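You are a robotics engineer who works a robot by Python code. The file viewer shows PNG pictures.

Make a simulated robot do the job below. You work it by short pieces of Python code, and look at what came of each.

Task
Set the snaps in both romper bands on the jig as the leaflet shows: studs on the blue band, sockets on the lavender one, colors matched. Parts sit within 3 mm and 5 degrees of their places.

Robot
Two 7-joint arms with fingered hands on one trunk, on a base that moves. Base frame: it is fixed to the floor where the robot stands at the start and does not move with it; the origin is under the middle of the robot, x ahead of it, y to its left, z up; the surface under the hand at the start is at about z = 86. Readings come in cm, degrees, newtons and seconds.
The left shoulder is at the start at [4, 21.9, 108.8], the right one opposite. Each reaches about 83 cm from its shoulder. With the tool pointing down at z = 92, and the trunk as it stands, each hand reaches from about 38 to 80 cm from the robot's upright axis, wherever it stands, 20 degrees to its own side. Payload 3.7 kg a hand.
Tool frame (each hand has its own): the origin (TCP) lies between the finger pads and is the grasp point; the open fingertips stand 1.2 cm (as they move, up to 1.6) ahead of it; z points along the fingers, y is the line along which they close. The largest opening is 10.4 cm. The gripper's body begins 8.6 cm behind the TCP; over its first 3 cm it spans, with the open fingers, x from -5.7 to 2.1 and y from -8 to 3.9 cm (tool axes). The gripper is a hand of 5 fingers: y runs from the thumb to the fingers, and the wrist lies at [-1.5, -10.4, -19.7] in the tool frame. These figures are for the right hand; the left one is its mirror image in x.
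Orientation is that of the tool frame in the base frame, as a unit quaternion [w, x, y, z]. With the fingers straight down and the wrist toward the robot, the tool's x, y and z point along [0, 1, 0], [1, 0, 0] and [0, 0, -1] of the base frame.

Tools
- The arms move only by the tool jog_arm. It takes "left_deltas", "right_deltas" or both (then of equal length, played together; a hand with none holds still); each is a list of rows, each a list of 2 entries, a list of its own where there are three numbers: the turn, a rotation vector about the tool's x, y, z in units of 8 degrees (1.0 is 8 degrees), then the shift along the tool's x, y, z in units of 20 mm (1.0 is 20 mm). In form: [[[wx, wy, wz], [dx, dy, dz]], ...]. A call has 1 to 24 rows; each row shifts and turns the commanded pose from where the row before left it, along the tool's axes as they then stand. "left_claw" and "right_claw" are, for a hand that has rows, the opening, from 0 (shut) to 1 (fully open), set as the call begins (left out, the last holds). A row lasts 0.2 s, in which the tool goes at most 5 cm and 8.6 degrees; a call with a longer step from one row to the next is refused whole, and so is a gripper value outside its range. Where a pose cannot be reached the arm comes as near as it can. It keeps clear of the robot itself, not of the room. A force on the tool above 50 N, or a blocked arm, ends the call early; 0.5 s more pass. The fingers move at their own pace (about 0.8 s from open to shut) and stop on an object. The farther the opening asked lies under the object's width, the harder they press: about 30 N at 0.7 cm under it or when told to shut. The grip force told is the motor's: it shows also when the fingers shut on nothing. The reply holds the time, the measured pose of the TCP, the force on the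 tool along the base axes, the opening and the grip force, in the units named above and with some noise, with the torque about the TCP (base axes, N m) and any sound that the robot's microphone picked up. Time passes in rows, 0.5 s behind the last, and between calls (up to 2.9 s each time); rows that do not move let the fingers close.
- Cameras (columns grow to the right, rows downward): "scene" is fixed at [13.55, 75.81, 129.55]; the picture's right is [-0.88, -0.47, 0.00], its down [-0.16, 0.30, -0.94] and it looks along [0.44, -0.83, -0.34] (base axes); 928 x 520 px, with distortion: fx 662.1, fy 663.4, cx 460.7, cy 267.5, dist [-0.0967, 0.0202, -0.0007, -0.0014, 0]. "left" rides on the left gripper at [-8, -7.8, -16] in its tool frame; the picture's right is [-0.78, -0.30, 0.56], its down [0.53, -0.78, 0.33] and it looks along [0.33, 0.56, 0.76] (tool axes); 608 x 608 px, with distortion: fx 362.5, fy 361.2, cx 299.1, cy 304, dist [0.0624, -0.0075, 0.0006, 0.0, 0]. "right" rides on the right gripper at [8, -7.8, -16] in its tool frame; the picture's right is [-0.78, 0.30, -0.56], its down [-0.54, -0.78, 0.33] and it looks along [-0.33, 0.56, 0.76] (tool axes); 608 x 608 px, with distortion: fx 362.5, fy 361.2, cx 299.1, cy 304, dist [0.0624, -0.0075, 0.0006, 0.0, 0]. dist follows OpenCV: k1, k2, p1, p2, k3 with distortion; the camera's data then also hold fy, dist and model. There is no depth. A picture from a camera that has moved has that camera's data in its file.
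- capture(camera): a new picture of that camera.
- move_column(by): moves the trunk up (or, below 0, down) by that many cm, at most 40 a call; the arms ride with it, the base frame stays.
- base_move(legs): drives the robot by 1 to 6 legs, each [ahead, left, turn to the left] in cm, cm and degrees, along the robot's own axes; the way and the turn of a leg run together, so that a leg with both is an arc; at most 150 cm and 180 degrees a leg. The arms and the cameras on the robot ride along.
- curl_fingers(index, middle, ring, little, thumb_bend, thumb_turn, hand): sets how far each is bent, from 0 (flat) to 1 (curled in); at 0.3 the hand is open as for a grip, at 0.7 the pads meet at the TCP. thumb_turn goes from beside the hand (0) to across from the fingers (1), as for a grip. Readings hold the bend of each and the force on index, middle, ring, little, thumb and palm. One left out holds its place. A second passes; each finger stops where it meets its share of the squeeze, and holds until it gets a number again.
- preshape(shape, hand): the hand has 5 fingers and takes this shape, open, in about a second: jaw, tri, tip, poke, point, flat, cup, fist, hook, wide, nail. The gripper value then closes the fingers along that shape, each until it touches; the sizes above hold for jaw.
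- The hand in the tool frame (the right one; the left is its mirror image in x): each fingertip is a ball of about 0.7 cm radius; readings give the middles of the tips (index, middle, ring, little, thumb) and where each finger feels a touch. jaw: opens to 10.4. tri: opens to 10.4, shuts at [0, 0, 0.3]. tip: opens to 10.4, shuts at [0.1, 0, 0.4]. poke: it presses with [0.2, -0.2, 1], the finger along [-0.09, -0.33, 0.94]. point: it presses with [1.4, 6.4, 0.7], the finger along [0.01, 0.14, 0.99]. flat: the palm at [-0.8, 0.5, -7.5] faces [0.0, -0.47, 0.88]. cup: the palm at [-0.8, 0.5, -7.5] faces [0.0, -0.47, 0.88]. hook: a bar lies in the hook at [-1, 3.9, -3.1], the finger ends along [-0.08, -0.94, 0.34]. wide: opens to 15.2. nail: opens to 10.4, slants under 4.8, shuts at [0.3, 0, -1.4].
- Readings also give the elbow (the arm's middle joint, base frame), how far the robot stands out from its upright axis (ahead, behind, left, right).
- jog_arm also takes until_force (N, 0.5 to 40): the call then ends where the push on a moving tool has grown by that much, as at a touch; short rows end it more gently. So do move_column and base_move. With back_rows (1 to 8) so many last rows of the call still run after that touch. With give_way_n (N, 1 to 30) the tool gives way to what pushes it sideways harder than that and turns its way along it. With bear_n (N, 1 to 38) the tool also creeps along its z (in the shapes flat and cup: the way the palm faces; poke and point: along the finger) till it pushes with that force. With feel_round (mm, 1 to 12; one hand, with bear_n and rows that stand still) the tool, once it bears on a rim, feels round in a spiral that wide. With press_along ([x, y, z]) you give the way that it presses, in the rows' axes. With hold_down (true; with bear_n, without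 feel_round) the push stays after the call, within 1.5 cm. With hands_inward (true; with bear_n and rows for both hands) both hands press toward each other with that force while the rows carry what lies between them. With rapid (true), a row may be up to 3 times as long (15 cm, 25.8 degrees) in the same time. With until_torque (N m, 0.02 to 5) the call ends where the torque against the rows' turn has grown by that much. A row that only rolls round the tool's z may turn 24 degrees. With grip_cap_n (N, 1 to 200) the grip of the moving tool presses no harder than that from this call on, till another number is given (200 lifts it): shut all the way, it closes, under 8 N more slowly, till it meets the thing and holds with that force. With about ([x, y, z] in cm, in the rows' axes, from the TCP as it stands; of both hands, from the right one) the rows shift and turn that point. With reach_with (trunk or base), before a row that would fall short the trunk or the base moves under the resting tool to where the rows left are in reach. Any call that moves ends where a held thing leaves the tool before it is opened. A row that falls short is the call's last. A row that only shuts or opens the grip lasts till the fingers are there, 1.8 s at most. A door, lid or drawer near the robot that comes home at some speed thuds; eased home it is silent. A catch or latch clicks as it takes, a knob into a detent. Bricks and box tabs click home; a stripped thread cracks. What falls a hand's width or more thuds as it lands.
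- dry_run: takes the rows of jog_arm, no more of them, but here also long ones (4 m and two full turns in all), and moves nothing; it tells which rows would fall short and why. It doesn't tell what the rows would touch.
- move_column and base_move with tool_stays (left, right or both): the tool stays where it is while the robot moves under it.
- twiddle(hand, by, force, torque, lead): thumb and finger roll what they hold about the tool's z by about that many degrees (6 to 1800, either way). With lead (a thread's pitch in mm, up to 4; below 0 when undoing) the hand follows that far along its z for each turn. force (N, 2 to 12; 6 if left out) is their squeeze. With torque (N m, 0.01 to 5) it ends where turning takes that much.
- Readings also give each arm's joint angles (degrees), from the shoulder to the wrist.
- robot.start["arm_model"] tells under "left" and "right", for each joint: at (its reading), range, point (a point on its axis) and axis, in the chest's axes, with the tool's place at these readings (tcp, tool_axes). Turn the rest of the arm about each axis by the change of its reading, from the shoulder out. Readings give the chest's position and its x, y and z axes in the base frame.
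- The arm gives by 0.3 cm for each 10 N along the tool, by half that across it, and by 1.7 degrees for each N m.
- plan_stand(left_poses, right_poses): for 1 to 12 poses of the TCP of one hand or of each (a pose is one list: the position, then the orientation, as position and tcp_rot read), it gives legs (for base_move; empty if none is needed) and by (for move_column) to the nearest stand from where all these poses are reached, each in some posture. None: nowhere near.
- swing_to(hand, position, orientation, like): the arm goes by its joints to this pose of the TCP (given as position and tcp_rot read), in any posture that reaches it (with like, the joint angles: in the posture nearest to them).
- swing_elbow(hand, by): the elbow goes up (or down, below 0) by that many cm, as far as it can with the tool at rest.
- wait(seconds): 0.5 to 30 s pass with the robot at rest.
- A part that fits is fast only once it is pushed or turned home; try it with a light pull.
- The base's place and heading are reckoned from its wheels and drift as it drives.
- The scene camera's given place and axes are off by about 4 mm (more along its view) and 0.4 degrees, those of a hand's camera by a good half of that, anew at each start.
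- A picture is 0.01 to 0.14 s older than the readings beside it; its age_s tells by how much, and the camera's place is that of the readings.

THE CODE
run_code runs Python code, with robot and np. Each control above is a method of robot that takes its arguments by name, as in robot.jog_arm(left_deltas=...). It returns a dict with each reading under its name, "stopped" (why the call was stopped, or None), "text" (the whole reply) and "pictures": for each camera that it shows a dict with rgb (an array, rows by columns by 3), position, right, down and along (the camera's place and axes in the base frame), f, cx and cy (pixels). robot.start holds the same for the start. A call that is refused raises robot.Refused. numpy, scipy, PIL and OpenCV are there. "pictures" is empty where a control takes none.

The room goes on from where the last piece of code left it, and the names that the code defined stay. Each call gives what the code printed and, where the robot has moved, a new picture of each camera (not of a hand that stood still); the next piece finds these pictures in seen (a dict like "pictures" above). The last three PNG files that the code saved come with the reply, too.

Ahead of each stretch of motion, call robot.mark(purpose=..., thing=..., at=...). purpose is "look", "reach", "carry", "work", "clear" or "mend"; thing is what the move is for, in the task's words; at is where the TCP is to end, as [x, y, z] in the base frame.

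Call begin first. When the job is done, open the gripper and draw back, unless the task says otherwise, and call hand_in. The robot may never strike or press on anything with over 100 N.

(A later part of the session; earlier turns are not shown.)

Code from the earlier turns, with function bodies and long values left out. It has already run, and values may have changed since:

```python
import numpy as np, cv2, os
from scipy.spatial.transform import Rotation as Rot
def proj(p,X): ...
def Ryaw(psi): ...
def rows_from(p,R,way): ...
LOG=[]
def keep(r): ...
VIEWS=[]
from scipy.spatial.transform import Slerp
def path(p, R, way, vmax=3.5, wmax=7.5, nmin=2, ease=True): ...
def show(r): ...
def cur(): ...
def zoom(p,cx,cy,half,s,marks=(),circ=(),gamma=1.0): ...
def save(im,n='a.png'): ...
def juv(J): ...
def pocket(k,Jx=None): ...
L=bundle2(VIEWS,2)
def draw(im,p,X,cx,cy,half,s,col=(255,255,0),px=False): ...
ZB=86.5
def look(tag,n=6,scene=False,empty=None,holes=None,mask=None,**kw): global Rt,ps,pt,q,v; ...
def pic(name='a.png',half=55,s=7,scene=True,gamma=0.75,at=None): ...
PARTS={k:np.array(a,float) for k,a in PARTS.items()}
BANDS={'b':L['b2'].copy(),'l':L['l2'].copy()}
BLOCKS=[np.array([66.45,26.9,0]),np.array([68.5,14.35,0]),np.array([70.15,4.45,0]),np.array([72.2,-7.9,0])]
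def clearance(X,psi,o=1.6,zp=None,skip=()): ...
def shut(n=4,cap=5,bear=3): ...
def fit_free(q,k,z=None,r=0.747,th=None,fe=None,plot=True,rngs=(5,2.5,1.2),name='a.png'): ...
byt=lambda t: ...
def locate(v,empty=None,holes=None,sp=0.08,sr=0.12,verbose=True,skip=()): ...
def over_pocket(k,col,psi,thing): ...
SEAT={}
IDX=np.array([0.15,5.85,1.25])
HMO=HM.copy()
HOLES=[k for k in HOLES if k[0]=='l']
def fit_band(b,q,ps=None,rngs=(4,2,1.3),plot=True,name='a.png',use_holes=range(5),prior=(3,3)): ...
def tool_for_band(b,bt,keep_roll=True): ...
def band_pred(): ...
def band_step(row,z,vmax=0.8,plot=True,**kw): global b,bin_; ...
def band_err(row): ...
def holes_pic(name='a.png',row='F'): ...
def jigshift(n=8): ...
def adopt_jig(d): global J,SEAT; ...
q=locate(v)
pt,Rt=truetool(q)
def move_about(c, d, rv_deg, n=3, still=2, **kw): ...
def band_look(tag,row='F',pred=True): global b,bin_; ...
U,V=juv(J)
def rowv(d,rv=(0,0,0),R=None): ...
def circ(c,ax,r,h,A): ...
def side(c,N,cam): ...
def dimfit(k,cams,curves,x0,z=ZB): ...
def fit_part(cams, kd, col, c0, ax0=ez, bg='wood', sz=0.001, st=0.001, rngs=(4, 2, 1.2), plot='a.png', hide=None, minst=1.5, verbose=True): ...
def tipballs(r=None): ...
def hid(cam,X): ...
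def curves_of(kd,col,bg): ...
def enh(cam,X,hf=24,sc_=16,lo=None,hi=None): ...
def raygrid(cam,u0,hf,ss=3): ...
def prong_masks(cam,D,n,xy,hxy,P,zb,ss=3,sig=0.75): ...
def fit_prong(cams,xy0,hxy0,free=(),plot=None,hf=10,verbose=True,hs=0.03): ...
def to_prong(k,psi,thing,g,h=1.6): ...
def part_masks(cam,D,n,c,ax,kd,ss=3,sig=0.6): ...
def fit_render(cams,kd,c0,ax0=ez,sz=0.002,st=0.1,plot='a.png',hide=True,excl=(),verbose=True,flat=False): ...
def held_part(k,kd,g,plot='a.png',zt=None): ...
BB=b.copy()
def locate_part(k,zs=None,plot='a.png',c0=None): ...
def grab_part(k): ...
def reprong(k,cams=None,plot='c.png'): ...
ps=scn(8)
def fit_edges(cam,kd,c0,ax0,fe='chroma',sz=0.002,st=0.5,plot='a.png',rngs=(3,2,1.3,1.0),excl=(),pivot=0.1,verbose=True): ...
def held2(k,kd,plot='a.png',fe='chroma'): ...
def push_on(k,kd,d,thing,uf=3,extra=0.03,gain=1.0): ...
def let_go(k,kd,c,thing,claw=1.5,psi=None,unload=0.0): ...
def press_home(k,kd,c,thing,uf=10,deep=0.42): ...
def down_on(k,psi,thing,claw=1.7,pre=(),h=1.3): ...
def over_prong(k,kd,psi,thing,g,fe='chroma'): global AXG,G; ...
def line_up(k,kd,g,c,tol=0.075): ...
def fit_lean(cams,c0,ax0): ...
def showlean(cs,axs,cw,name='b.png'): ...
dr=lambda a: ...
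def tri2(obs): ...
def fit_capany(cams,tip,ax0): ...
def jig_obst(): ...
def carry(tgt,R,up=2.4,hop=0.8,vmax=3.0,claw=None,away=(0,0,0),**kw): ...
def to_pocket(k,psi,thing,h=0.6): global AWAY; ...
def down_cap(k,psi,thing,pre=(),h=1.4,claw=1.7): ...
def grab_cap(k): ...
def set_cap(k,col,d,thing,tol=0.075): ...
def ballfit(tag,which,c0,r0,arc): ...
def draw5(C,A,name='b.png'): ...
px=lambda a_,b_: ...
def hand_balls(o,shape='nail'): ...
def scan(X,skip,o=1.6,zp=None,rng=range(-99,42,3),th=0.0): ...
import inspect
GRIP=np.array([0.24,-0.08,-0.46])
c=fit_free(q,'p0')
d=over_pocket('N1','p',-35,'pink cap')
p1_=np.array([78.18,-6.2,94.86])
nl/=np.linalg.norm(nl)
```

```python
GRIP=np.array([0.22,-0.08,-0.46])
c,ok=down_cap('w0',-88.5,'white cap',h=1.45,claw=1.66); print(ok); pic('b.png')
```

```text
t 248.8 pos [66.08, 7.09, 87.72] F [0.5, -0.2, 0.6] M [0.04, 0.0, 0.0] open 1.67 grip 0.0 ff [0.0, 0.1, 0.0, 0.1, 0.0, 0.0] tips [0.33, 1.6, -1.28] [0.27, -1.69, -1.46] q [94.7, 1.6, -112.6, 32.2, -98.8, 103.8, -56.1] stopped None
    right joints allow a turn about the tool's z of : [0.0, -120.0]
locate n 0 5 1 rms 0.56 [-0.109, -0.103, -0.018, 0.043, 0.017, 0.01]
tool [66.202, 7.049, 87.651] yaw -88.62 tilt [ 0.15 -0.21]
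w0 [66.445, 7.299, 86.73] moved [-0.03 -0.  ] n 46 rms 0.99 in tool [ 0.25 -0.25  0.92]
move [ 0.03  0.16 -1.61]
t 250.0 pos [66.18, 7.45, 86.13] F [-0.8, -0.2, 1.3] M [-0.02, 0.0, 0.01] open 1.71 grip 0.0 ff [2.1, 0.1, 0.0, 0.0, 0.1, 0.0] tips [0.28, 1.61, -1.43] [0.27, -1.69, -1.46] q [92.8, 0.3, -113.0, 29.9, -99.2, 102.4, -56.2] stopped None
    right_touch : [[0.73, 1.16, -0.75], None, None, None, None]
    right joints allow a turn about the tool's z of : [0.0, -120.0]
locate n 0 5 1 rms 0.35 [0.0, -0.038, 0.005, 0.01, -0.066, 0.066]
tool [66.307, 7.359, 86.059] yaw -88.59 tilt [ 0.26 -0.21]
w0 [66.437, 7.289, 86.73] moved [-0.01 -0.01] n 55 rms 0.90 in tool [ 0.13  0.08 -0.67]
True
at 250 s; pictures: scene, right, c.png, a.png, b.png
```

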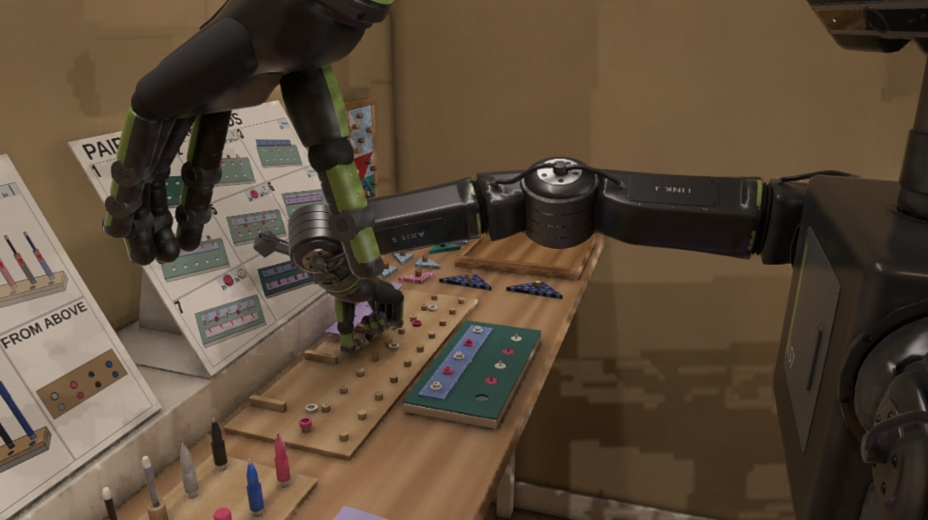

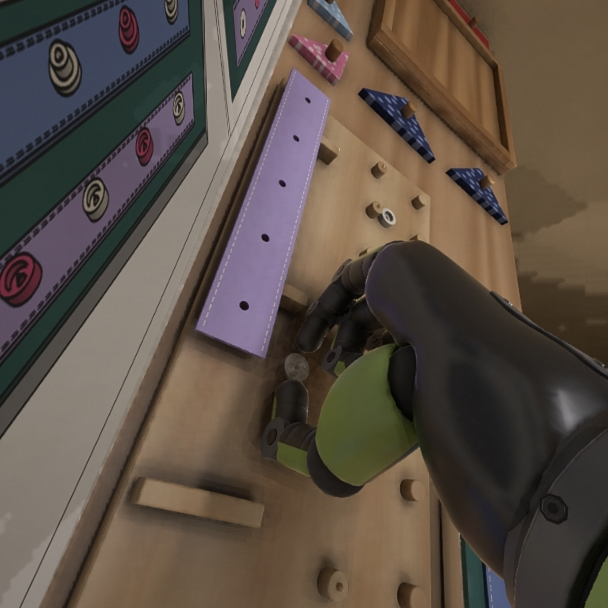

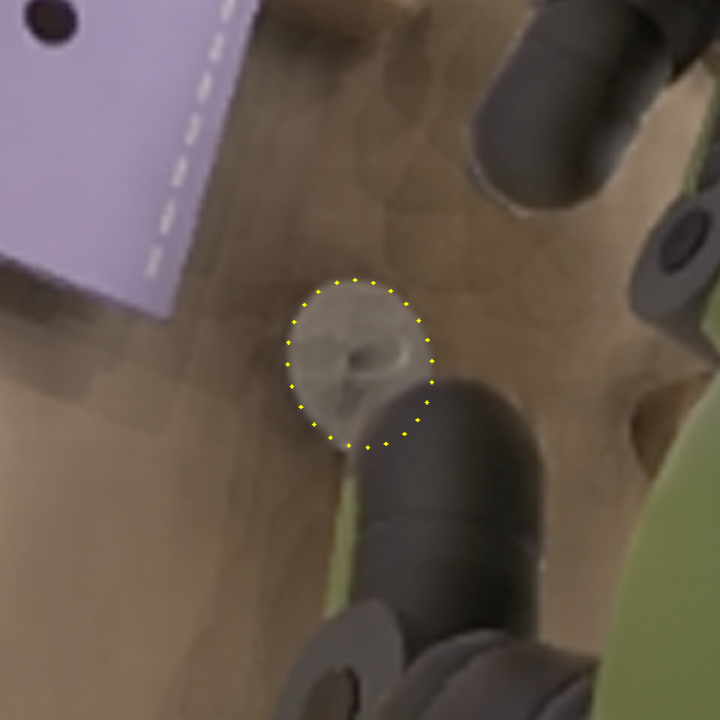

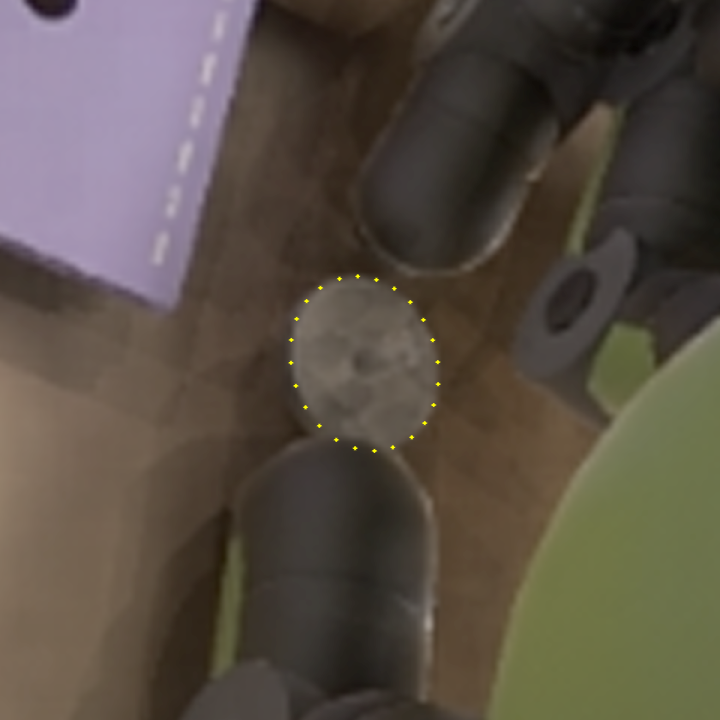

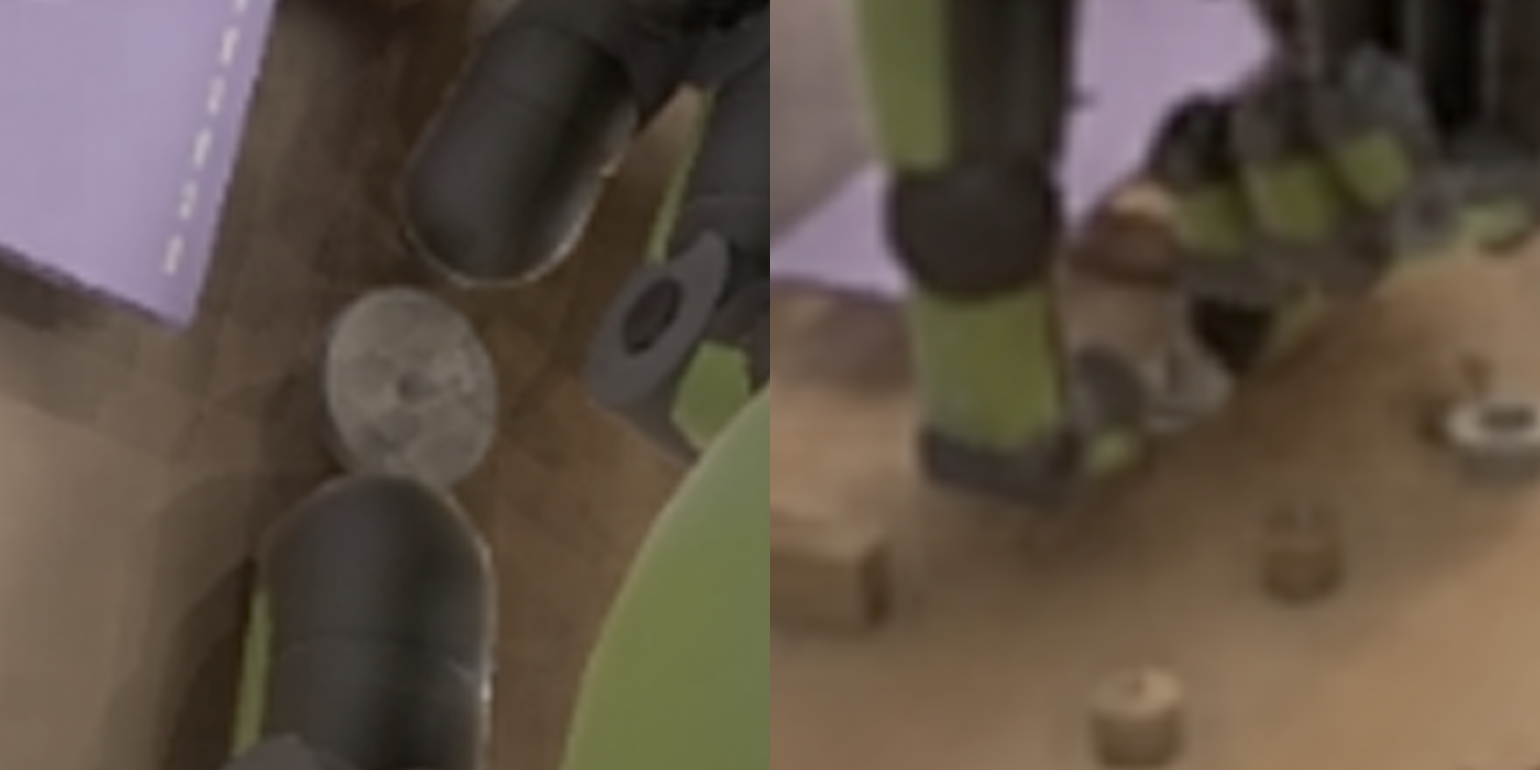

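```python
r=shut(cap=4); look('w0 shut',n=8,skip=['w0']); PARTS['w0']=c[:2].copy(); c=fit_free(q,'w0'); pic('b.png')
```

```text
t 251.6 pos [66.06, 7.38, 86.13] F [1.3, 0.4, 1.9] M [-0.03, -0.03, -0.01] open 1.02 grip 4.2 ff [6.0, 0.1, 0.0, 0.0, 4.5, 0.0] tips [0.37, 1.05, -1.4] [0.33, -1.39, -1.51] q [92.8, 0.5, -113.0, 30.4, -99.2, 102.4, -55.9] stopped None
    right_mean force : [0.66, -0.11, 2.21]
    right_touch : [[0.3, 0.94, -0.8], None, None, None, [0.25, -0.8, -0.92]]
    right joints allow a turn about the tool's z of : [0.0, -120.0]
locate n 0 5 1 rms 0.78 [0.117, -0.02, -0.077, 0.006, -0.122, 0.015]
tool [66.271, 7.414, 85.99] yaw -88.49 tilt [ 0.34 -0.24]
w0 [66.456, 7.503, 86.73] moved [0.02 0.21] n 32 rms 0.77 in tool [ 0.19 -0.08 -0.74]
at 252 s; pictures: scene, right, a.png, b.png
```

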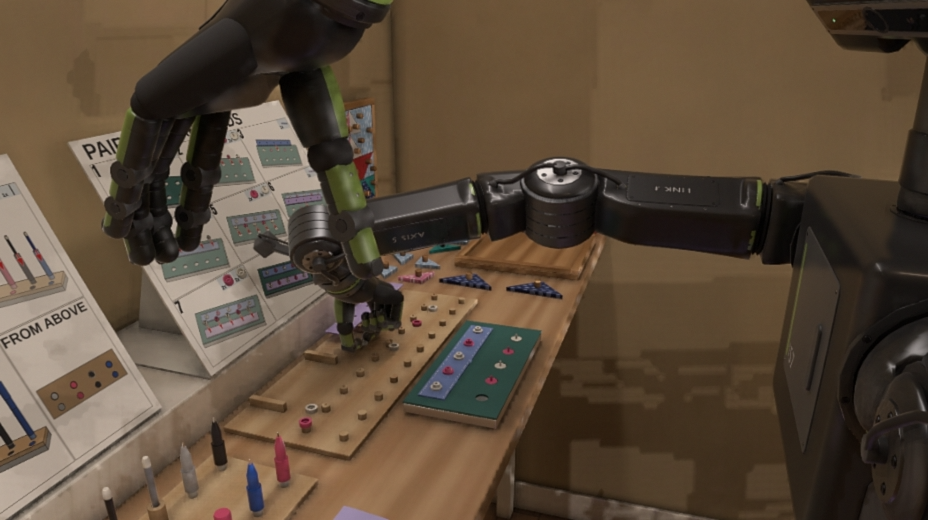

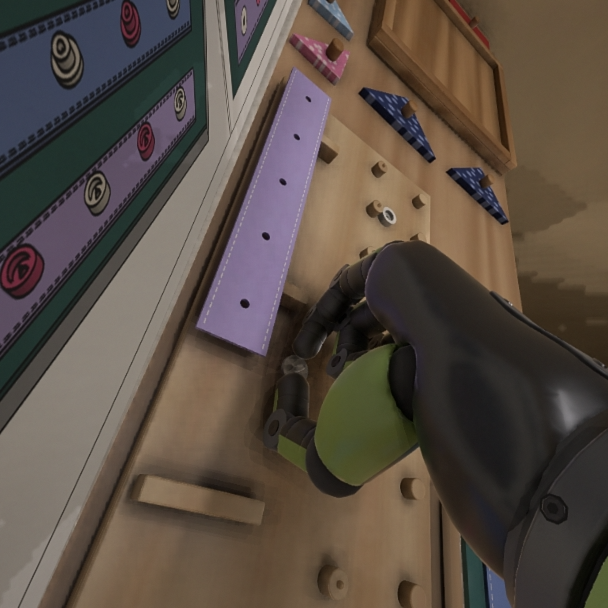

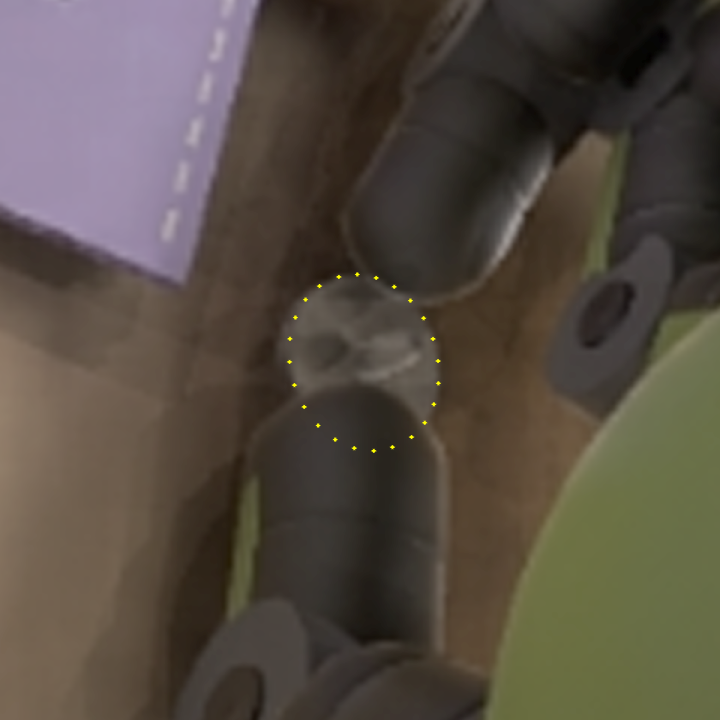

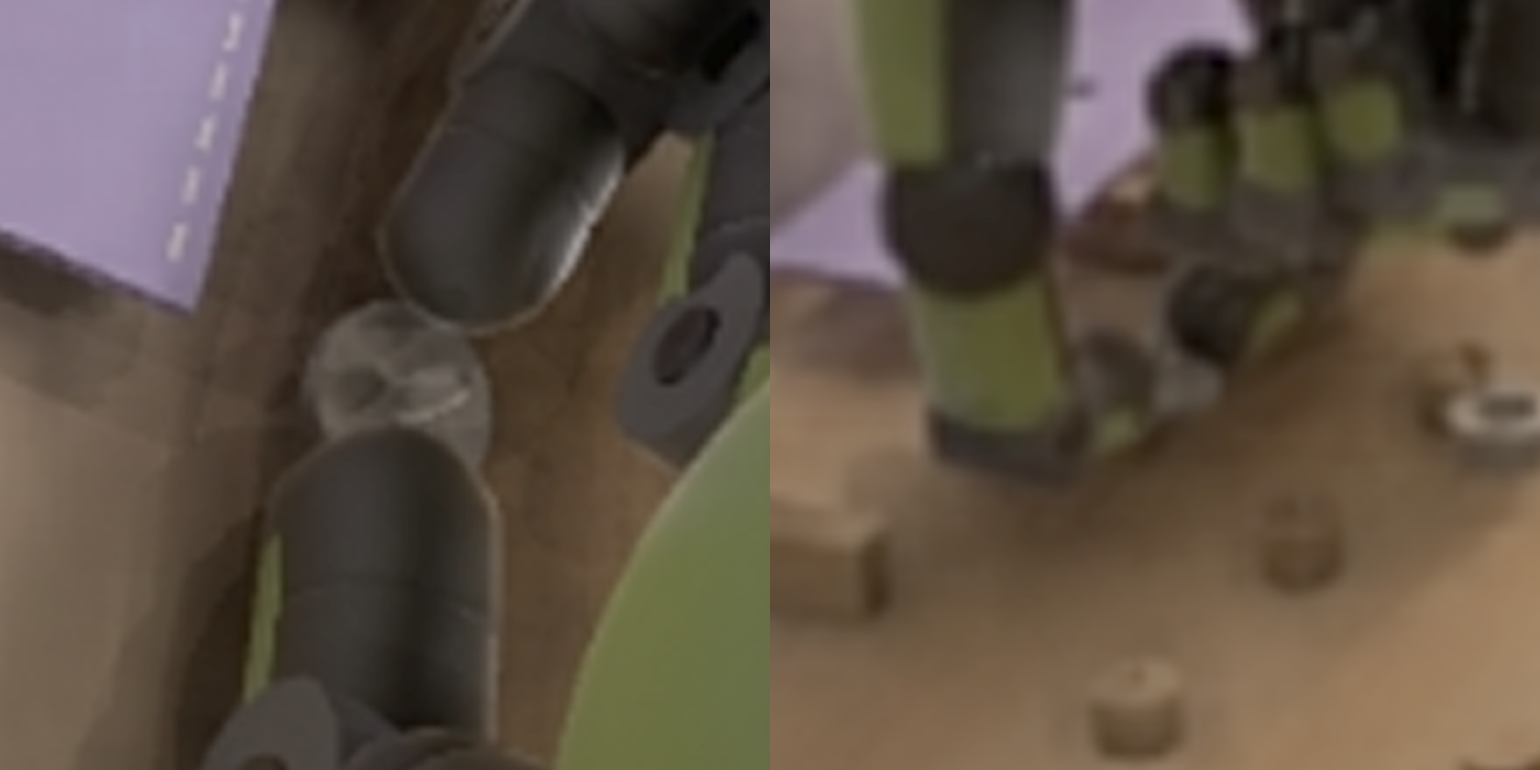

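```python
del PARTS['w0']; AWAY=np.zeros(3)
d=over_pocket('N0','w',-42,'white cap')
```

```text
t 255.2 pos [44.26, 13.43, 87.74] F [0.5, 0.3, 0.7] M [0.0, -0.02, -0.04] open 0.96 grip 3.9 ff [2.9, 0.0, 0.1, 0.0, 4.0, 0.0] tips [0.37, 1.05, -1.4] [0.2, -1.42, -1.46] q [108.4, 18.5, -112.1, 116.2, -102.1, 98.8, -34.1] stopped None
    right_touch : [[0.06, 0.55, -0.96], None, None, None, [0.16, -0.82, -0.94]]
    right joints allow a turn about the tool's z of : [240.0, -100.0]
locate n 74 5 3 rms 0.39 [0.012, -0.07, 0.079, 0.002, 0.065, -0.076]
tool [44.382, 13.428, 87.646] yaw -42.09 tilt [0.1  0.07]
cap in tool [0.215, -0.118, -0.732] tilt [ 0.63 -7.17] rms 0.60 37 base [44.437, 13.666, 88.379]
d [-0.11  0.13 -0.72]
t 256.5 pos [44.17, 13.48, 87.04] F [-0.2, -0.7, 0.8] M [-0.01, 0.0, 0.01] open 0.95 grip 3.6 ff [3.6, 0.1, 0.0, 0.0, 4.4, 0.0] tips [0.37, 1.05, -1.4] [0.2, -1.42, -1.46] q [107.6, 18.0, -112.6, 116.1, -102.8, 98.5, -33.4] stopped stopped in row 2 (right hand): the force on the tool changed by as much as was asked; the commanded pose now lies on the row's line, as far along as the tool got
    right_touch : [[0.2, 0.76, -0.77], None, None, None, [0.09, -0.84, -0.85]]
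    right joints allow a turn about the tool's z of : [240.0, -100.0]
    stopped in row 2 (right hand) : the force on the tool changed by as much as was asked; the commanded pose now lies on the row's line, as far along as the tool got
locate n 76 4 3 rms 0.37 [-0.028, -0.037, -0.037, 0.059, -0.047, -0.028]
tool [44.295, 13.53, 86.961] yaw -42.08 tilt [0.14 0.07]
cap in tool [0.186, -0.103, -0.729] tilt [ 1.49 -3.42] rms 0.64 37 base [44.342, 13.736, 87.69]
d [-0.02  0.06 -0.08]
at 256 s; pictures: scene, right, a.png
```

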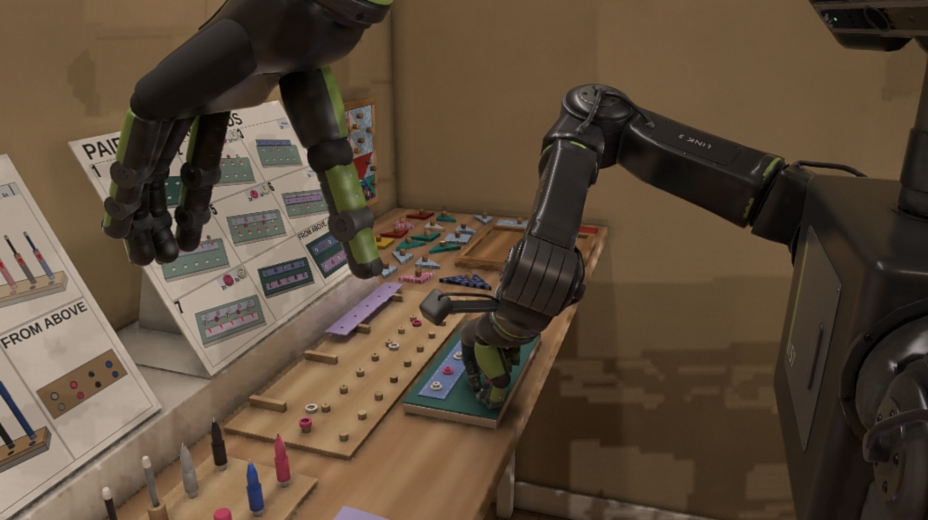

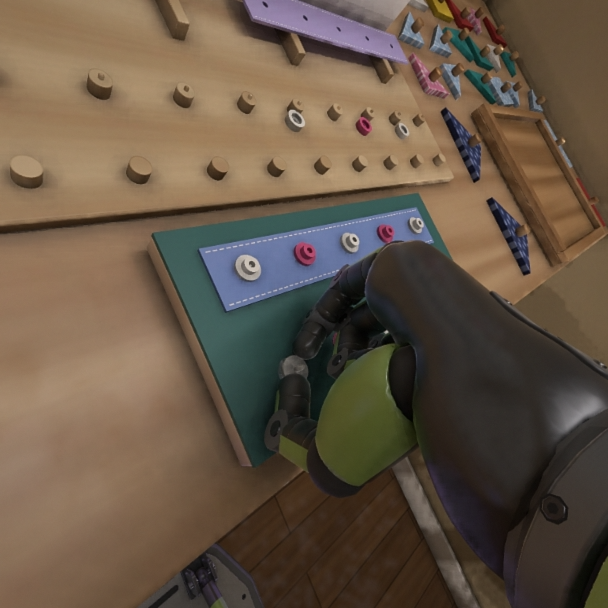

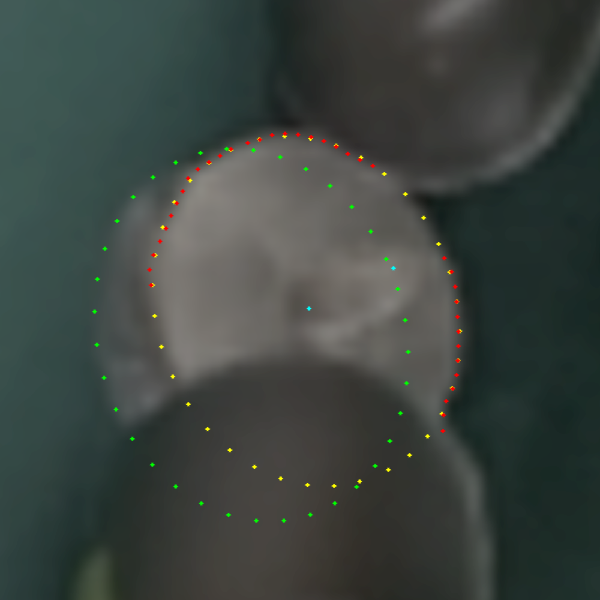

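```python
set_cap('N0','w',d,'white cap')
for k in ['N0','N1','N2','N3','N4']: print(k,SEAT[k]-np.r_[pocket(k),0,0])
print(L,BANDS,BLOCKS,HOLES, BB)
```

```text
t 258.2 pos [44.32, 13.39, 88.46] F [-0.4, 1.1, 0.3] M [-0.03, 0.02, 0.02] open 1.75 grip 0.1 ff [0.0, 0.0, 0.1, 0.0, 0.1, 0.0] tips [0.32, 1.6, -1.35] [0.22, -1.71, -1.52] q [109.1, 18.6, -111.3, 116.5, -101.2, 99.5, -34.3] stopped None
    right joints allow a turn about the tool's z of : [240.0, -110.0]
locate n 72 5 3 rms 0.43 [0.027, -0.084, -0.007, 0.118, -0.053, -0.046]
tool [44.212, 13.461, 88.412] yaw -42.06 tilt [0.1  0.06]
N0 off [-0.025, -0.046, -0.003] tilt [-0.59 -1.32] n [np.int64(36), np.int64(30)] rms 0.86
N0 [-0.02 -0.05 -0.   -0.01 -0.02]
N1 [ 0.05  0.02  0.02 -0.02 -0.05]
N2 [ 0.02  0.03  0.   -0.03 -0.01]
N3 [ 0.05  0.03  0.01 -0.03 -0.02]
N4 [ 0.02 -0.06  0.   -0.02 -0.01]
{'b0': array([66.09, 28.85, 87.89]), 'b1': array([66.76, 24.71, 87.89]), 'b2': array([67.43, 20.56, 87.89]), 'b3': array([68.1 , 16.41, 87.89]), 'b4': array([68.76, 12.27, 87.89]), 'l0': array([70.67,  6.7 , 87.89]), 'l1': array([71.35,  2.56, 87.89]), 'l2': array([72.02, -1.59, 87.89]), 'l3': array([72.69, -5.74, 87.89]), 'l4': array([73.36, -9.88, 87.89]), 'F0': array([49.62, 14.73, 87.2 ]), 'N0': array([43.89, 13.8 , 87.2 ]), 'F1': array([50.29, 10.58, 87.2 ]), 'N1': array([44.56,  9.66, 87.2 ]), 'F2': array([50.96,  6.43, 87.2 ]), 'N2': array([45.23,  5.51, 87.2 ]), 'F3': array([51.63,  2.29, 87.2 ]), 'N3': array([45.9 ,  1.36, 87.2 ]), 'F4': array([52.3 , -1.86, 87.2 ]), 'N4': array([46.57, -2.78, 87.2 ])} {'l': array([72.02, -1.59, 87.89])} [array([66.45, 26.9 ,  0.  ]), array([68.5 , 14.35,  0.  ]), array([70.15,  4.45,  0.  ]), array([72.2, -7.9,  0. ])] ['l0', 'l1', 'l2', 'l3', 'l4'] [51.41  6.53 87.64  8.35  0.07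 -0.2 ]
at 258 s; pictures: scene, right, b.png
```

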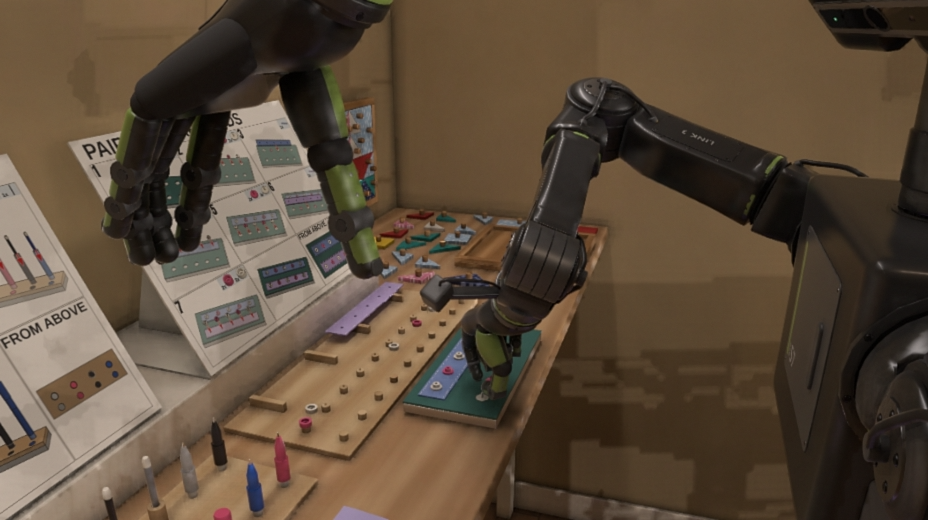

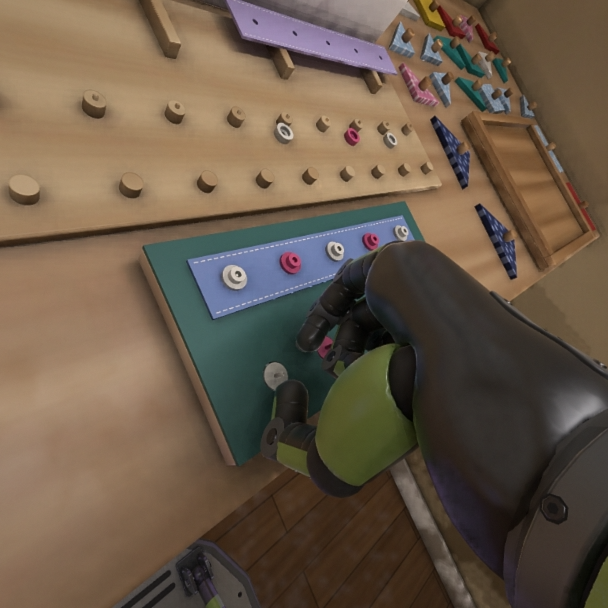

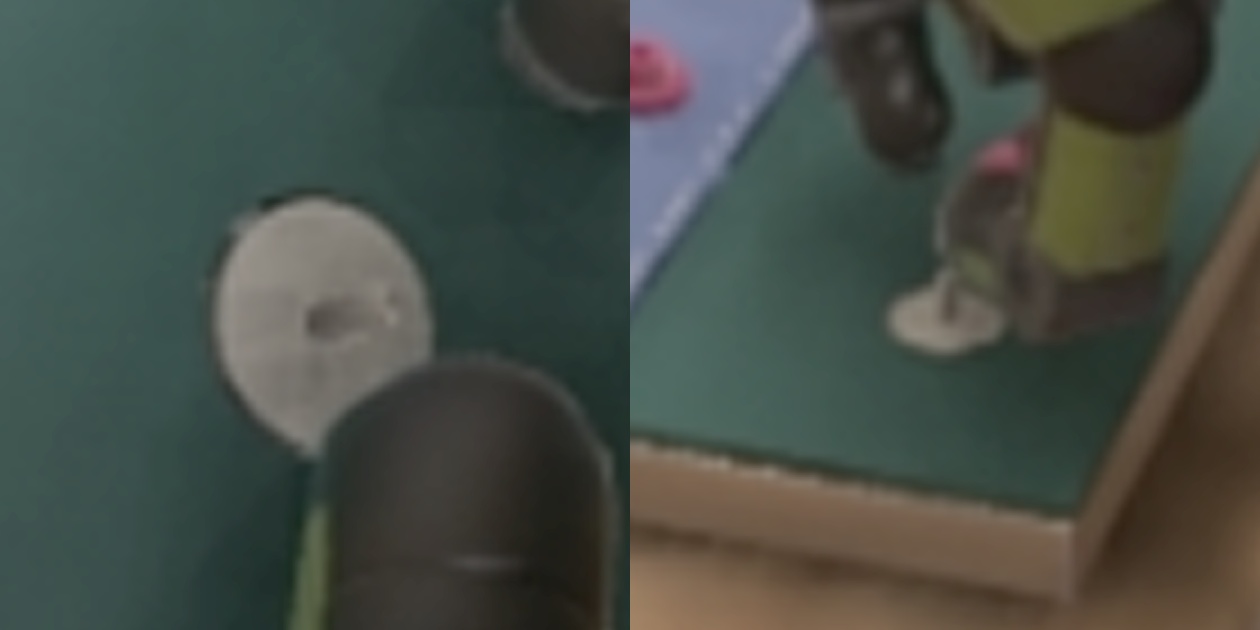

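```python
for i in range(38,58):
    l=LOG[i]; print(i,l.get('time'),np.round(l['right_position'],2).tolist(),'open',l['right_opening'],'F',l['right_wrist_force'],'ff',l['right_finger forces'],'tips',[l['right_fingertips'][j] for j in (0,1,2,4)] if 'right_fingertips' in l else '', l.get('right_touch'),l['stopped'])
print([k for k in LOG[45].keys()])
print([(i,v_['tag']) for i,v_ in enumerate(VIEWS) if 'band' in v_['tag'] or 'slid' in v_['tag']])
print(IDX if 'IDX' in globals() else None,U,V)
```

```text
38 None [51.97, -2.23, 87.15] open 0.82 F [0.2, -0.3, 1.5] ff [5.7, 0.1, 0.0, 0.0, 4.7, 0.0] tips [[0.41, 1.06, -1.39], [-0.84, -0.34, -5.45], [-2.52, -0.63, -6.2], [0.25, -1.41, -1.45]] [[0.54, 0.79, -0.78], None, None, None, [0.5, -0.92, -0.7]] None
39 None [52.03, -2.45, 88.49] open 1.63 F [-0.4, -0.7, -0.3] ff [0.0, 0.1, 0.0, 0.1, 0.0, 0.0] tips [[0.31, 1.49, -1.3], [-0.81, -0.45, -4.89], [-2.52, -0.69, -5.81], [0.31, -1.68, -1.48]] None None
40 None [55.12, 4.17, 92.64] open 1.58 F [0.5, -0.6, -0.7] ff [0.0, 0.0, 0.0, 0.1, 0.0, 0.0] tips [[0.29, 1.61, -1.28], [-0.99, -0.48, -4.65], [-2.51, -0.69, -5.51], [0.31, -1.68, -1.48]] None None
41 None [62.55, 19.64, 90.02] open 9.11 F [-0.6, -0.3, 0.1] ff [0.1, 0.0, 0.0, 0.0, 0.1, 0.0] tips [[0.05, 5.91, 0.18], [-0.99, -0.48, -4.65], [-2.51, -0.69, -5.51], [0.02, -6.0, 0.02]] None None
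42 None [62.74, 19.73, 89.05] open 9.01 F [1.0, 0.7, 1.3] ff [1.3, 0.1, 0.0, 0.1, 0.0, 0.1] tips [[0.05, 5.91, 0.18], [-0.99, -0.48, -4.65], [-2.51, -0.69, -5.51], [0.02, -6.0, 0.02]] [[0.04, 5.83, 0.78], None, None, None, None] None
43 None [61.9, 19.48, 89.21] open 9.04 F [1.7, 0.3, 3.7] ff [3.3, 0.1, 0.0, 0.0, 0.0, 0.0] tips [[0.1, 4.73, 0.43], [-0.99, -0.48, -4.65], [-2.51, -0.69, -5.51], [0.02, -6.0, 0.02]] [[0.19, 5.0, 1.09], None, None, None, None] None
44 None [62.17, 19.52, 90.44] open 9.03 F [0.8, -0.2, 0.1] ff [0.0, 0.0, 0.0, 0.0, 0.1, 0.0] tips [[0.01, 5.69, 0.17], [-0.99, -0.48, -4.65], [-2.51, -0.69, -5.51], [0.02, -6.0, 0.02]] None None
45 None [65.24, 19.81, 90.51] open 4.17 F [-0.7, 0.0, -0.4] ff [0.0, 0.0, 0.1, 0.0, 0.0, 0.0] tips [[0.08, 2.74, -1.24], [-0.99, -0.48, -4.65], [-2.51, -0.69, -5.51], [0.13, -2.73, -1.55]] None None
46 None [65.32, 19.8, 87.85] open 3.44 F [0.2, 0.2, 0.5] ff [0.0, 0.0, 0.1, 0.0, 0.0, 0.0] tips [[0.11, 2.47, -1.28], [-0.99, -0.48, -4.65], [-2.51, -0.69, -5.51], [0.16, -2.51, -1.49]] None None
47 None [65.28, 19.8, 87.34] open 3.44 F [0.2, -0.2, 0.8] ff [0.0, 0.0, 0.0, 0.0, 0.1, 0.0] tips [[0.11, 2.47, -1.28], [-0.99, -0.48, -4.65], [-2.51, -0.69, -5.51], [0.16, -2.51, -1.49]] None None
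48 None [65.28, 20.01, 87.07] open 3.44 F [0.5, -0.1, -0.5] ff [0.1, 0.0, 0.0, 0.1, 0.0, 0.1] tips [[0.11, 2.47, -1.28], [-0.99, -0.48, -4.65], [-2.51, -0.69, -5.51], [0.16, -2.51, -1.49]] None None
49 None [65.27, 19.9, 87.18] open 2.86 F [-0.3, -0.4, 1.2] ff [5.9, 0.0, 0.1, 0.1, 5.8, 0.0] tips [[0.2, 2.13, -1.36], [-0.92, -0.37, -5.52], [-2.5, -0.61, -6.17], [0.25, -2.25, -1.42]] [[0.04, 1.75, -1.03], None, None, None, [0.29, -1.7, -1.01]] None
50 None [65.26, 19.87, 88.59] open 2.74 F [0.0, -0.4, -0.1] ff [5.1, 0.0, 0.0, 0.0, 3.7, 0.0] tips [[0.28, 2.07, -1.39], [-0.92, -0.37, -5.52], [-2.5, -0.61, -6.17], [0.2, -2.14, -1.52]] [[0.2, 1.78, -0.82], None, None, None, [0.03, -1.73, -0.75]] None
51 None [50.98, 6.47, 88.96] open 1.88 F [-0.2, -1.7, -0.1] ff [15.2, 0.0, 0.0, 0.0, 5.7, 0.0] tips [[0.35, 1.6, -1.45], [-0.99, -0.2, -5.75], [-2.51, -0.43, -6.56], [0.27, -1.76, -1.5]] [[0.17, 1.57, -0.88], None, None, None, [0.17, -1.24, -0.87]] None
52 None [50.28, 6.12, 88.2] open 1.88 F [0.6, 0.6, 0.0] ff [15.2, 0.0, 0.1, 0.0, 5.8, 0.0] tips [[0.35, 1.6, -1.45], [-0.99, -0.2, -5.75], [-2.51, -0.43, -6.56], [0.27, -1.76, -1.5]] [[0.22, 1.6, -0.94], None, None, None, [0.11, -1.09, -0.78]] None
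53 None [50.51, 6.19, 87.72] open 1.88 F [-0.1, -0.2, 0.5] ff [15.1, 0.1, 0.0, 0.1, 5.7, 0.0] tips [[0.35, 1.6, -1.45], [-0.99, -0.2, -5.75], [-2.51, -0.43, -6.56], [0.27, -1.76, -1.5]] [[0.28, 1.62, -0.87], None, None, None, [0.12, -1.26, -0.89]] None
54 None [50.41, 6.32, 87.3] open 1.88 F [-0.9, 0.4, -0.2] ff [15.2, 0.0, 0.0, 0.0, 5.8, 0.0] tips [[0.35, 1.6, -1.45], [-0.99, -0.2, -5.75], [-2.51, -0.43, -6.56], [0.27, -1.76, -1.5]] [[0.31, 1.6, -0.81], None, None, None, [0.15, -1.25, -0.83]] None
55 None [50.44, 6.17, 87.11] open 1.88 F [0.5, 0.0, 0.0] ff [15.1, 0.1, 0.0, 0.0, 6.3, 0.1] tips [[0.35, 1.6, -1.45], [-0.99, -0.2, -5.75], [-2.51, -0.43, -6.56], [0.27, -1.76, -1.5]] [[0.34, 1.6, -0.88], None, None, None, [-0.03, -1.36, -0.79]] None
56 None [50.48, 6.16, 87.01] open 2.7 F [-2.9, -0.6, 1.6] ff [15.7, 0.0, 0.0, 0.0, 0.2, 0.1] tips [[0.21, 1.88, -1.48], [-0.94, -0.43, -4.79], [-2.54, -0.69, -5.62], [0.17, -2.21, -1.51]] [[0.19, 1.97, -0.99], None, None, None, None] None
57 None [50.43, 6.16, 87.0] open 2.55 F [-5.3, 0.3, 2.8] ff [24.3, 0.1, 0.0, 0.0, 0.3, 0.1] tips [[0.19, 1.89, -1.4], [-0.88, -0.4, -4.69], [-2.46, -0.67, -5.47], [0.23, -2.11, -1.49]] [[0.07, 2.18, -0.89], None, None, None, None] None
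['stopped', 'text', 't', 'left_position', 'left_tcp_rot', 'left_wrist_force', 'left_moment', 'left_opening', 'left_finger_force', 'left_shape', 'left_bend', 'left_finger forces', 'left_fingertips', 'left_joint angles', 'left_elbow', 'right_position', 'right_tcp_rot', 'right_wrist_force', 'right_moment', 'right_opening', 'right_finger_force', 'right_shape', 'right_bend', 'right_finger forces', 'right_fingertips', 'right_joint angles', 'right_elbow', "right joints allow a turn about the tool's z of", 'trunk travel left (down, up)', 'robot x, y, heading', 'stands out', 'chest position', 'chest axes']
[(43, 'band F 88.70'), (44, 'band F 88.52'), (45, 'band F 87.95'), (46, 'band F 87.58'), (137, 'p0 slid')]
[0.15 5.85 1.25] [ 0.16 -0.99  0.  ] [0.99 0.16 0.  ]
at 258 s; pictures: none, as the robot has not moved
```

```python
def blockpts(c,zt=87.64):
    o=[]
    for su in (-0.4,0.4):
        for t in np.linspace(-2.45,-0.9,5): o.append(np.r_[c[:2],zt]+su*U+t*V)
    for su in (-0.2,0,0.2): o.append(np.r_[c[:2],zt]+su*U-2.45*V)
    for su in (-0.4,0,0.4): o.append(np.r_[c[:2],ZB]+su*U-2.45*V)
    return np.array(o)
ims=[]
for tag in ['p0 slid','w0 above']:
    vv=byt(tag); qq=locate(vv,['N0','N1'] if tag[0]=='p' else ['N0'],None,skip=['p0','w0']); row=[]
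    for bi in (2,3):
        P_=blockpts(BLOCKS[bi]); u=proj(qq,P_.mean(0))[0]; a=zoom(qq,u[0],u[1],30,8,gamma=0.8); draw(a,qq,P_,u[0],u[1],30,8); row.append(a)
    ims.append(np.hstack(row))
save(np.vstack(ims),'a.png')
C0=L['l2']; print([(np.round((B_-C0)@U,2),np.round((B_-C0)@V,2)) for B_ in BLOCKS[2:]])
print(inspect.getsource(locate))
```

```text
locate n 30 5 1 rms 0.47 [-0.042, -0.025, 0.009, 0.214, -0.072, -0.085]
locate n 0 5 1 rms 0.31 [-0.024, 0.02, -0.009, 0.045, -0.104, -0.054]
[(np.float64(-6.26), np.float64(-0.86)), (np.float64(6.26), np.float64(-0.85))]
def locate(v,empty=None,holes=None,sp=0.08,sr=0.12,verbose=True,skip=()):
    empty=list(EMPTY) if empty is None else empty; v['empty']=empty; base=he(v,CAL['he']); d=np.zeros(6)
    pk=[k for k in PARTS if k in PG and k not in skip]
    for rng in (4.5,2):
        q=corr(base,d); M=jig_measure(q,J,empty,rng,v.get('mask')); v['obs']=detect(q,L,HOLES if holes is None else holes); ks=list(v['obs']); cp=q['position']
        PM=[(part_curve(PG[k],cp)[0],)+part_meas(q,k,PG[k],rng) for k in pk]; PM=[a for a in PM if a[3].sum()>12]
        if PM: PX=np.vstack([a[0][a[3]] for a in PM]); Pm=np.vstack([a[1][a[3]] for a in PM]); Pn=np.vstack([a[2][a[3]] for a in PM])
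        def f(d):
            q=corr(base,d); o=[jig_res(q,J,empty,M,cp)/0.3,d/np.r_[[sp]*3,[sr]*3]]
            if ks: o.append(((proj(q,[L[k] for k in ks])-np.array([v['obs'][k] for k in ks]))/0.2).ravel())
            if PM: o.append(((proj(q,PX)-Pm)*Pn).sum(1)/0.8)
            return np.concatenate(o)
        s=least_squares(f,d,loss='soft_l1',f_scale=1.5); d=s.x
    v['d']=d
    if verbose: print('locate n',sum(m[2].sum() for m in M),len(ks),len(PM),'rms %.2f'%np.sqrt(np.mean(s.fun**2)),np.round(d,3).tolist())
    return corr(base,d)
at 258 s; pictures: a.png
```

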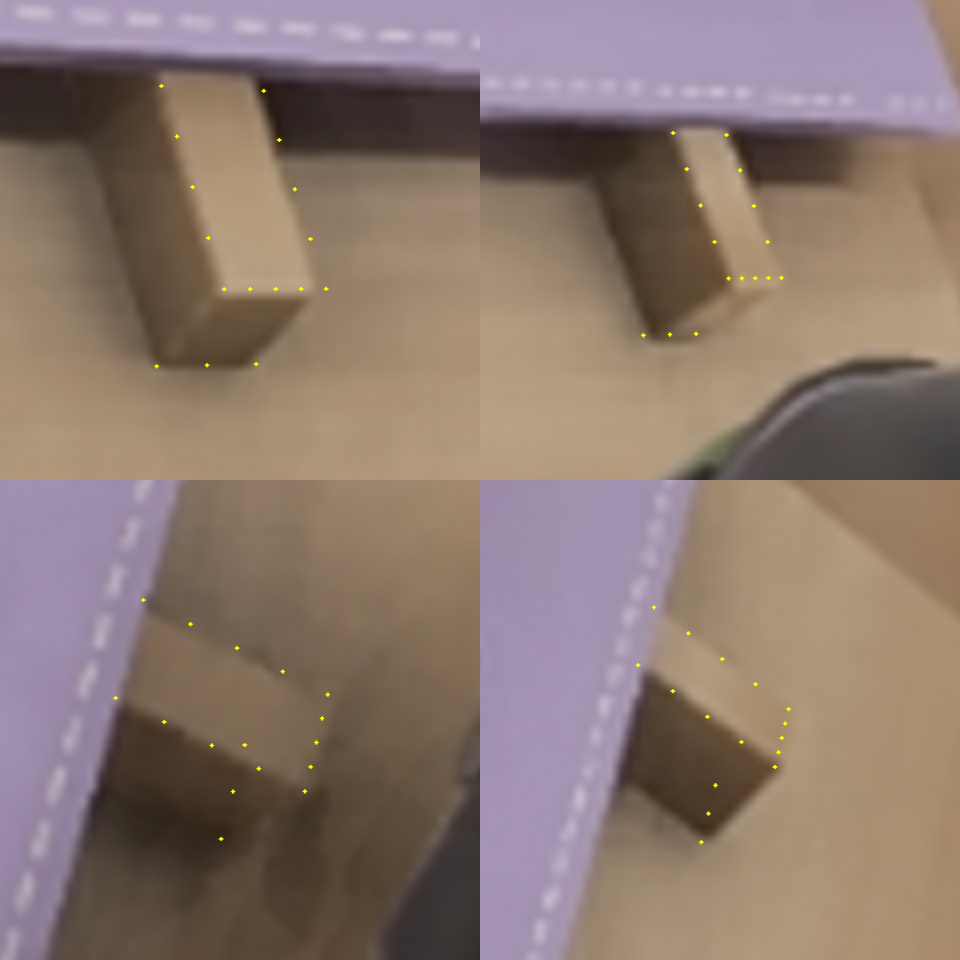

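```python
IDX=np.array([0.1,5.85,1.1]); Rb=Ryaw(9.2); C0=L['l2'].copy()
tps=C0+0.9*V-Rb@IDX; print(tps)
p,Rc=cur(); sl=Slerp([0,1],Rot.from_matrix([Rc,Rb])); tgt=tps+[0,0,0.9]
e=(tgt-p)*[1,1,0]; e/=np.linalg.norm(e)
lift=[(p+e*0.2+[0,0,1.4],Rc),(p+e*1.4+[0,0,2.5],sl(0.03).as_matrix())]
rest=path(lift[-1][0],lift[-1][1],[(tgt-e*1.5+[0,0,1.0],sl(0.97).as_matrix()),(tgt,Rb)],3.5,7.5)
rows=rows_from(p,Rc,lift+rest); print(len(rows))
print(robot.dry_run(right_deltas=rows)['text'][:300])
pin=C0-3.05*V-Rb@np.array([0.2,0.03,-0.76])
for dy in (-5,0,5,9):
    t=robot.dry_run(right_deltas=rows_from(p,Rc,[(tgt,Rb),(tps,Rb),(pin+[0,0,2],Ryaw(9.2+dy)),(pin,Ryaw(9.2+dy))]))['text']; print(dy,t[:250])
```

```text
[67.15 -2.48 88.99]
11
every row is in reach
right fingertips at the last pose, as now bent (base frame): [[68.6, -1.9, 91.2], [66.8, -3.3, 94.5], [66.8, -5.1, 95.4], [66.9, -6.2, 96.0], [65.4, -2.5, 91.3]]
-5 every row is in reach
right fingertips at the last pose, as now bent (base frame): [[70.5, -1.9, 88.4], [68.6, -3.1, 91.7], [68.4, -4.8, 92.6], [68.4, -5.9, 93.2], [67.2, -2.2, 88.5]]
0 every row is in reach
right fingertips at the last pose, as now bent (base frame): [[70.5, -1.7, 88.4], [68.7, -3.1, 91.7], [68.6, -4.9, 92.6], [68.7, -6.0, 93.2], [67.2, -2.3, 88.5]]
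5 every row is in reach
right fingertips at the last pose, as now bent (base frame): [[70.4, -1.6, 88.4], [68.7, -3.2, 91.7], [68.9, -4.9, 92.6], [69.0, -6.0, 93.2], [67.2, -2.5, 88.5]]
9 every row is in reach
right fingertips at the last pose, as now bent (base frame): [[70.4, -1.5, 88.4], [68.8, -3.2, 91.7], [69.0, -4.9, 92.6], [69.3, -6.0, 93.2], [67.3, -2.6, 88.5]]
at 258 s; pictures: scene
```

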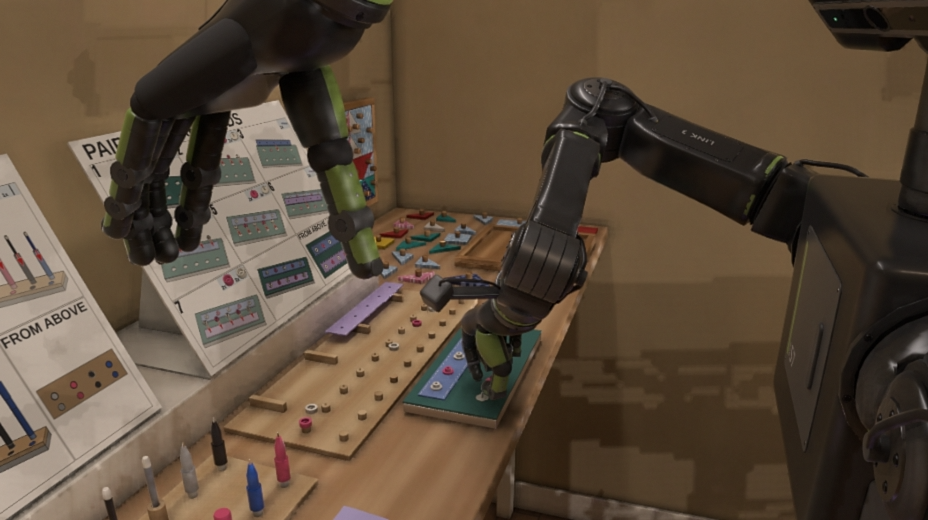

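```python
robot.mark(purpose='reach',thing='lavender band',at=[float(a) for a in tps])
r=keep(robot.jog_arm(right_deltas=rows,right_claw=1.0)); show(r)
look('lav above',n=8,scene=True,mask=HMO)
b=fit_band(np.r_[C0,9.2,0,0],q,ps,rngs=(7,4,2,1.3,1.3))
tip=pt+Rt@IDX; print('tip rel band',(tip-b[:3])@U,(tip-b[:3])@V,tip[2]-b[2])
u=proj(ps,b[:3]+[0,0,3])[0]; save(zoom(ps,u[0],u[1],70,7,gamma=0.7),'b.png')
```

```text
t 261.5 pos [67.1, -2.42, 89.83] F [-0.9, 0.2, 0.1] M [0.0, -0.02, 0.02] open 10.03 grip 0.1 ff [0.0, 0.0, 0.0, 0.0, 0.1, 0.1] tips [0.06, 5.84, 0.21] [0.05, -5.96, 0.12] q [106.3, 47.8, -114.5, 83.2, -102.1, 49.0, -136.9] stopped None
    right joints allow a turn about the tool's z of : [110.0, -20.0]
locate n 1 2 2 rms 0.82 [0.024, -0.106, -0.094, 0.025, -0.011, -0.01]
tool [67.083, -2.488, 89.726] yaw 8.98 tilt [0.02 0.37]
band [72.037, -1.596, 87.875, 9.214, 0.001, 0.277] sd [0.01, 0.004, 0.012, 0.087, 0.104, 0.268] n [16, 16, 16, 0, 0, 29, 17, 0, 8] scene [0, 1, 2, 3, 4] rms 0.64
tip rel band 0.005983970047264115 0.819188947185275 0.7593810015831224
at 262 s; pictures: scene, right, a.png, b.png
```

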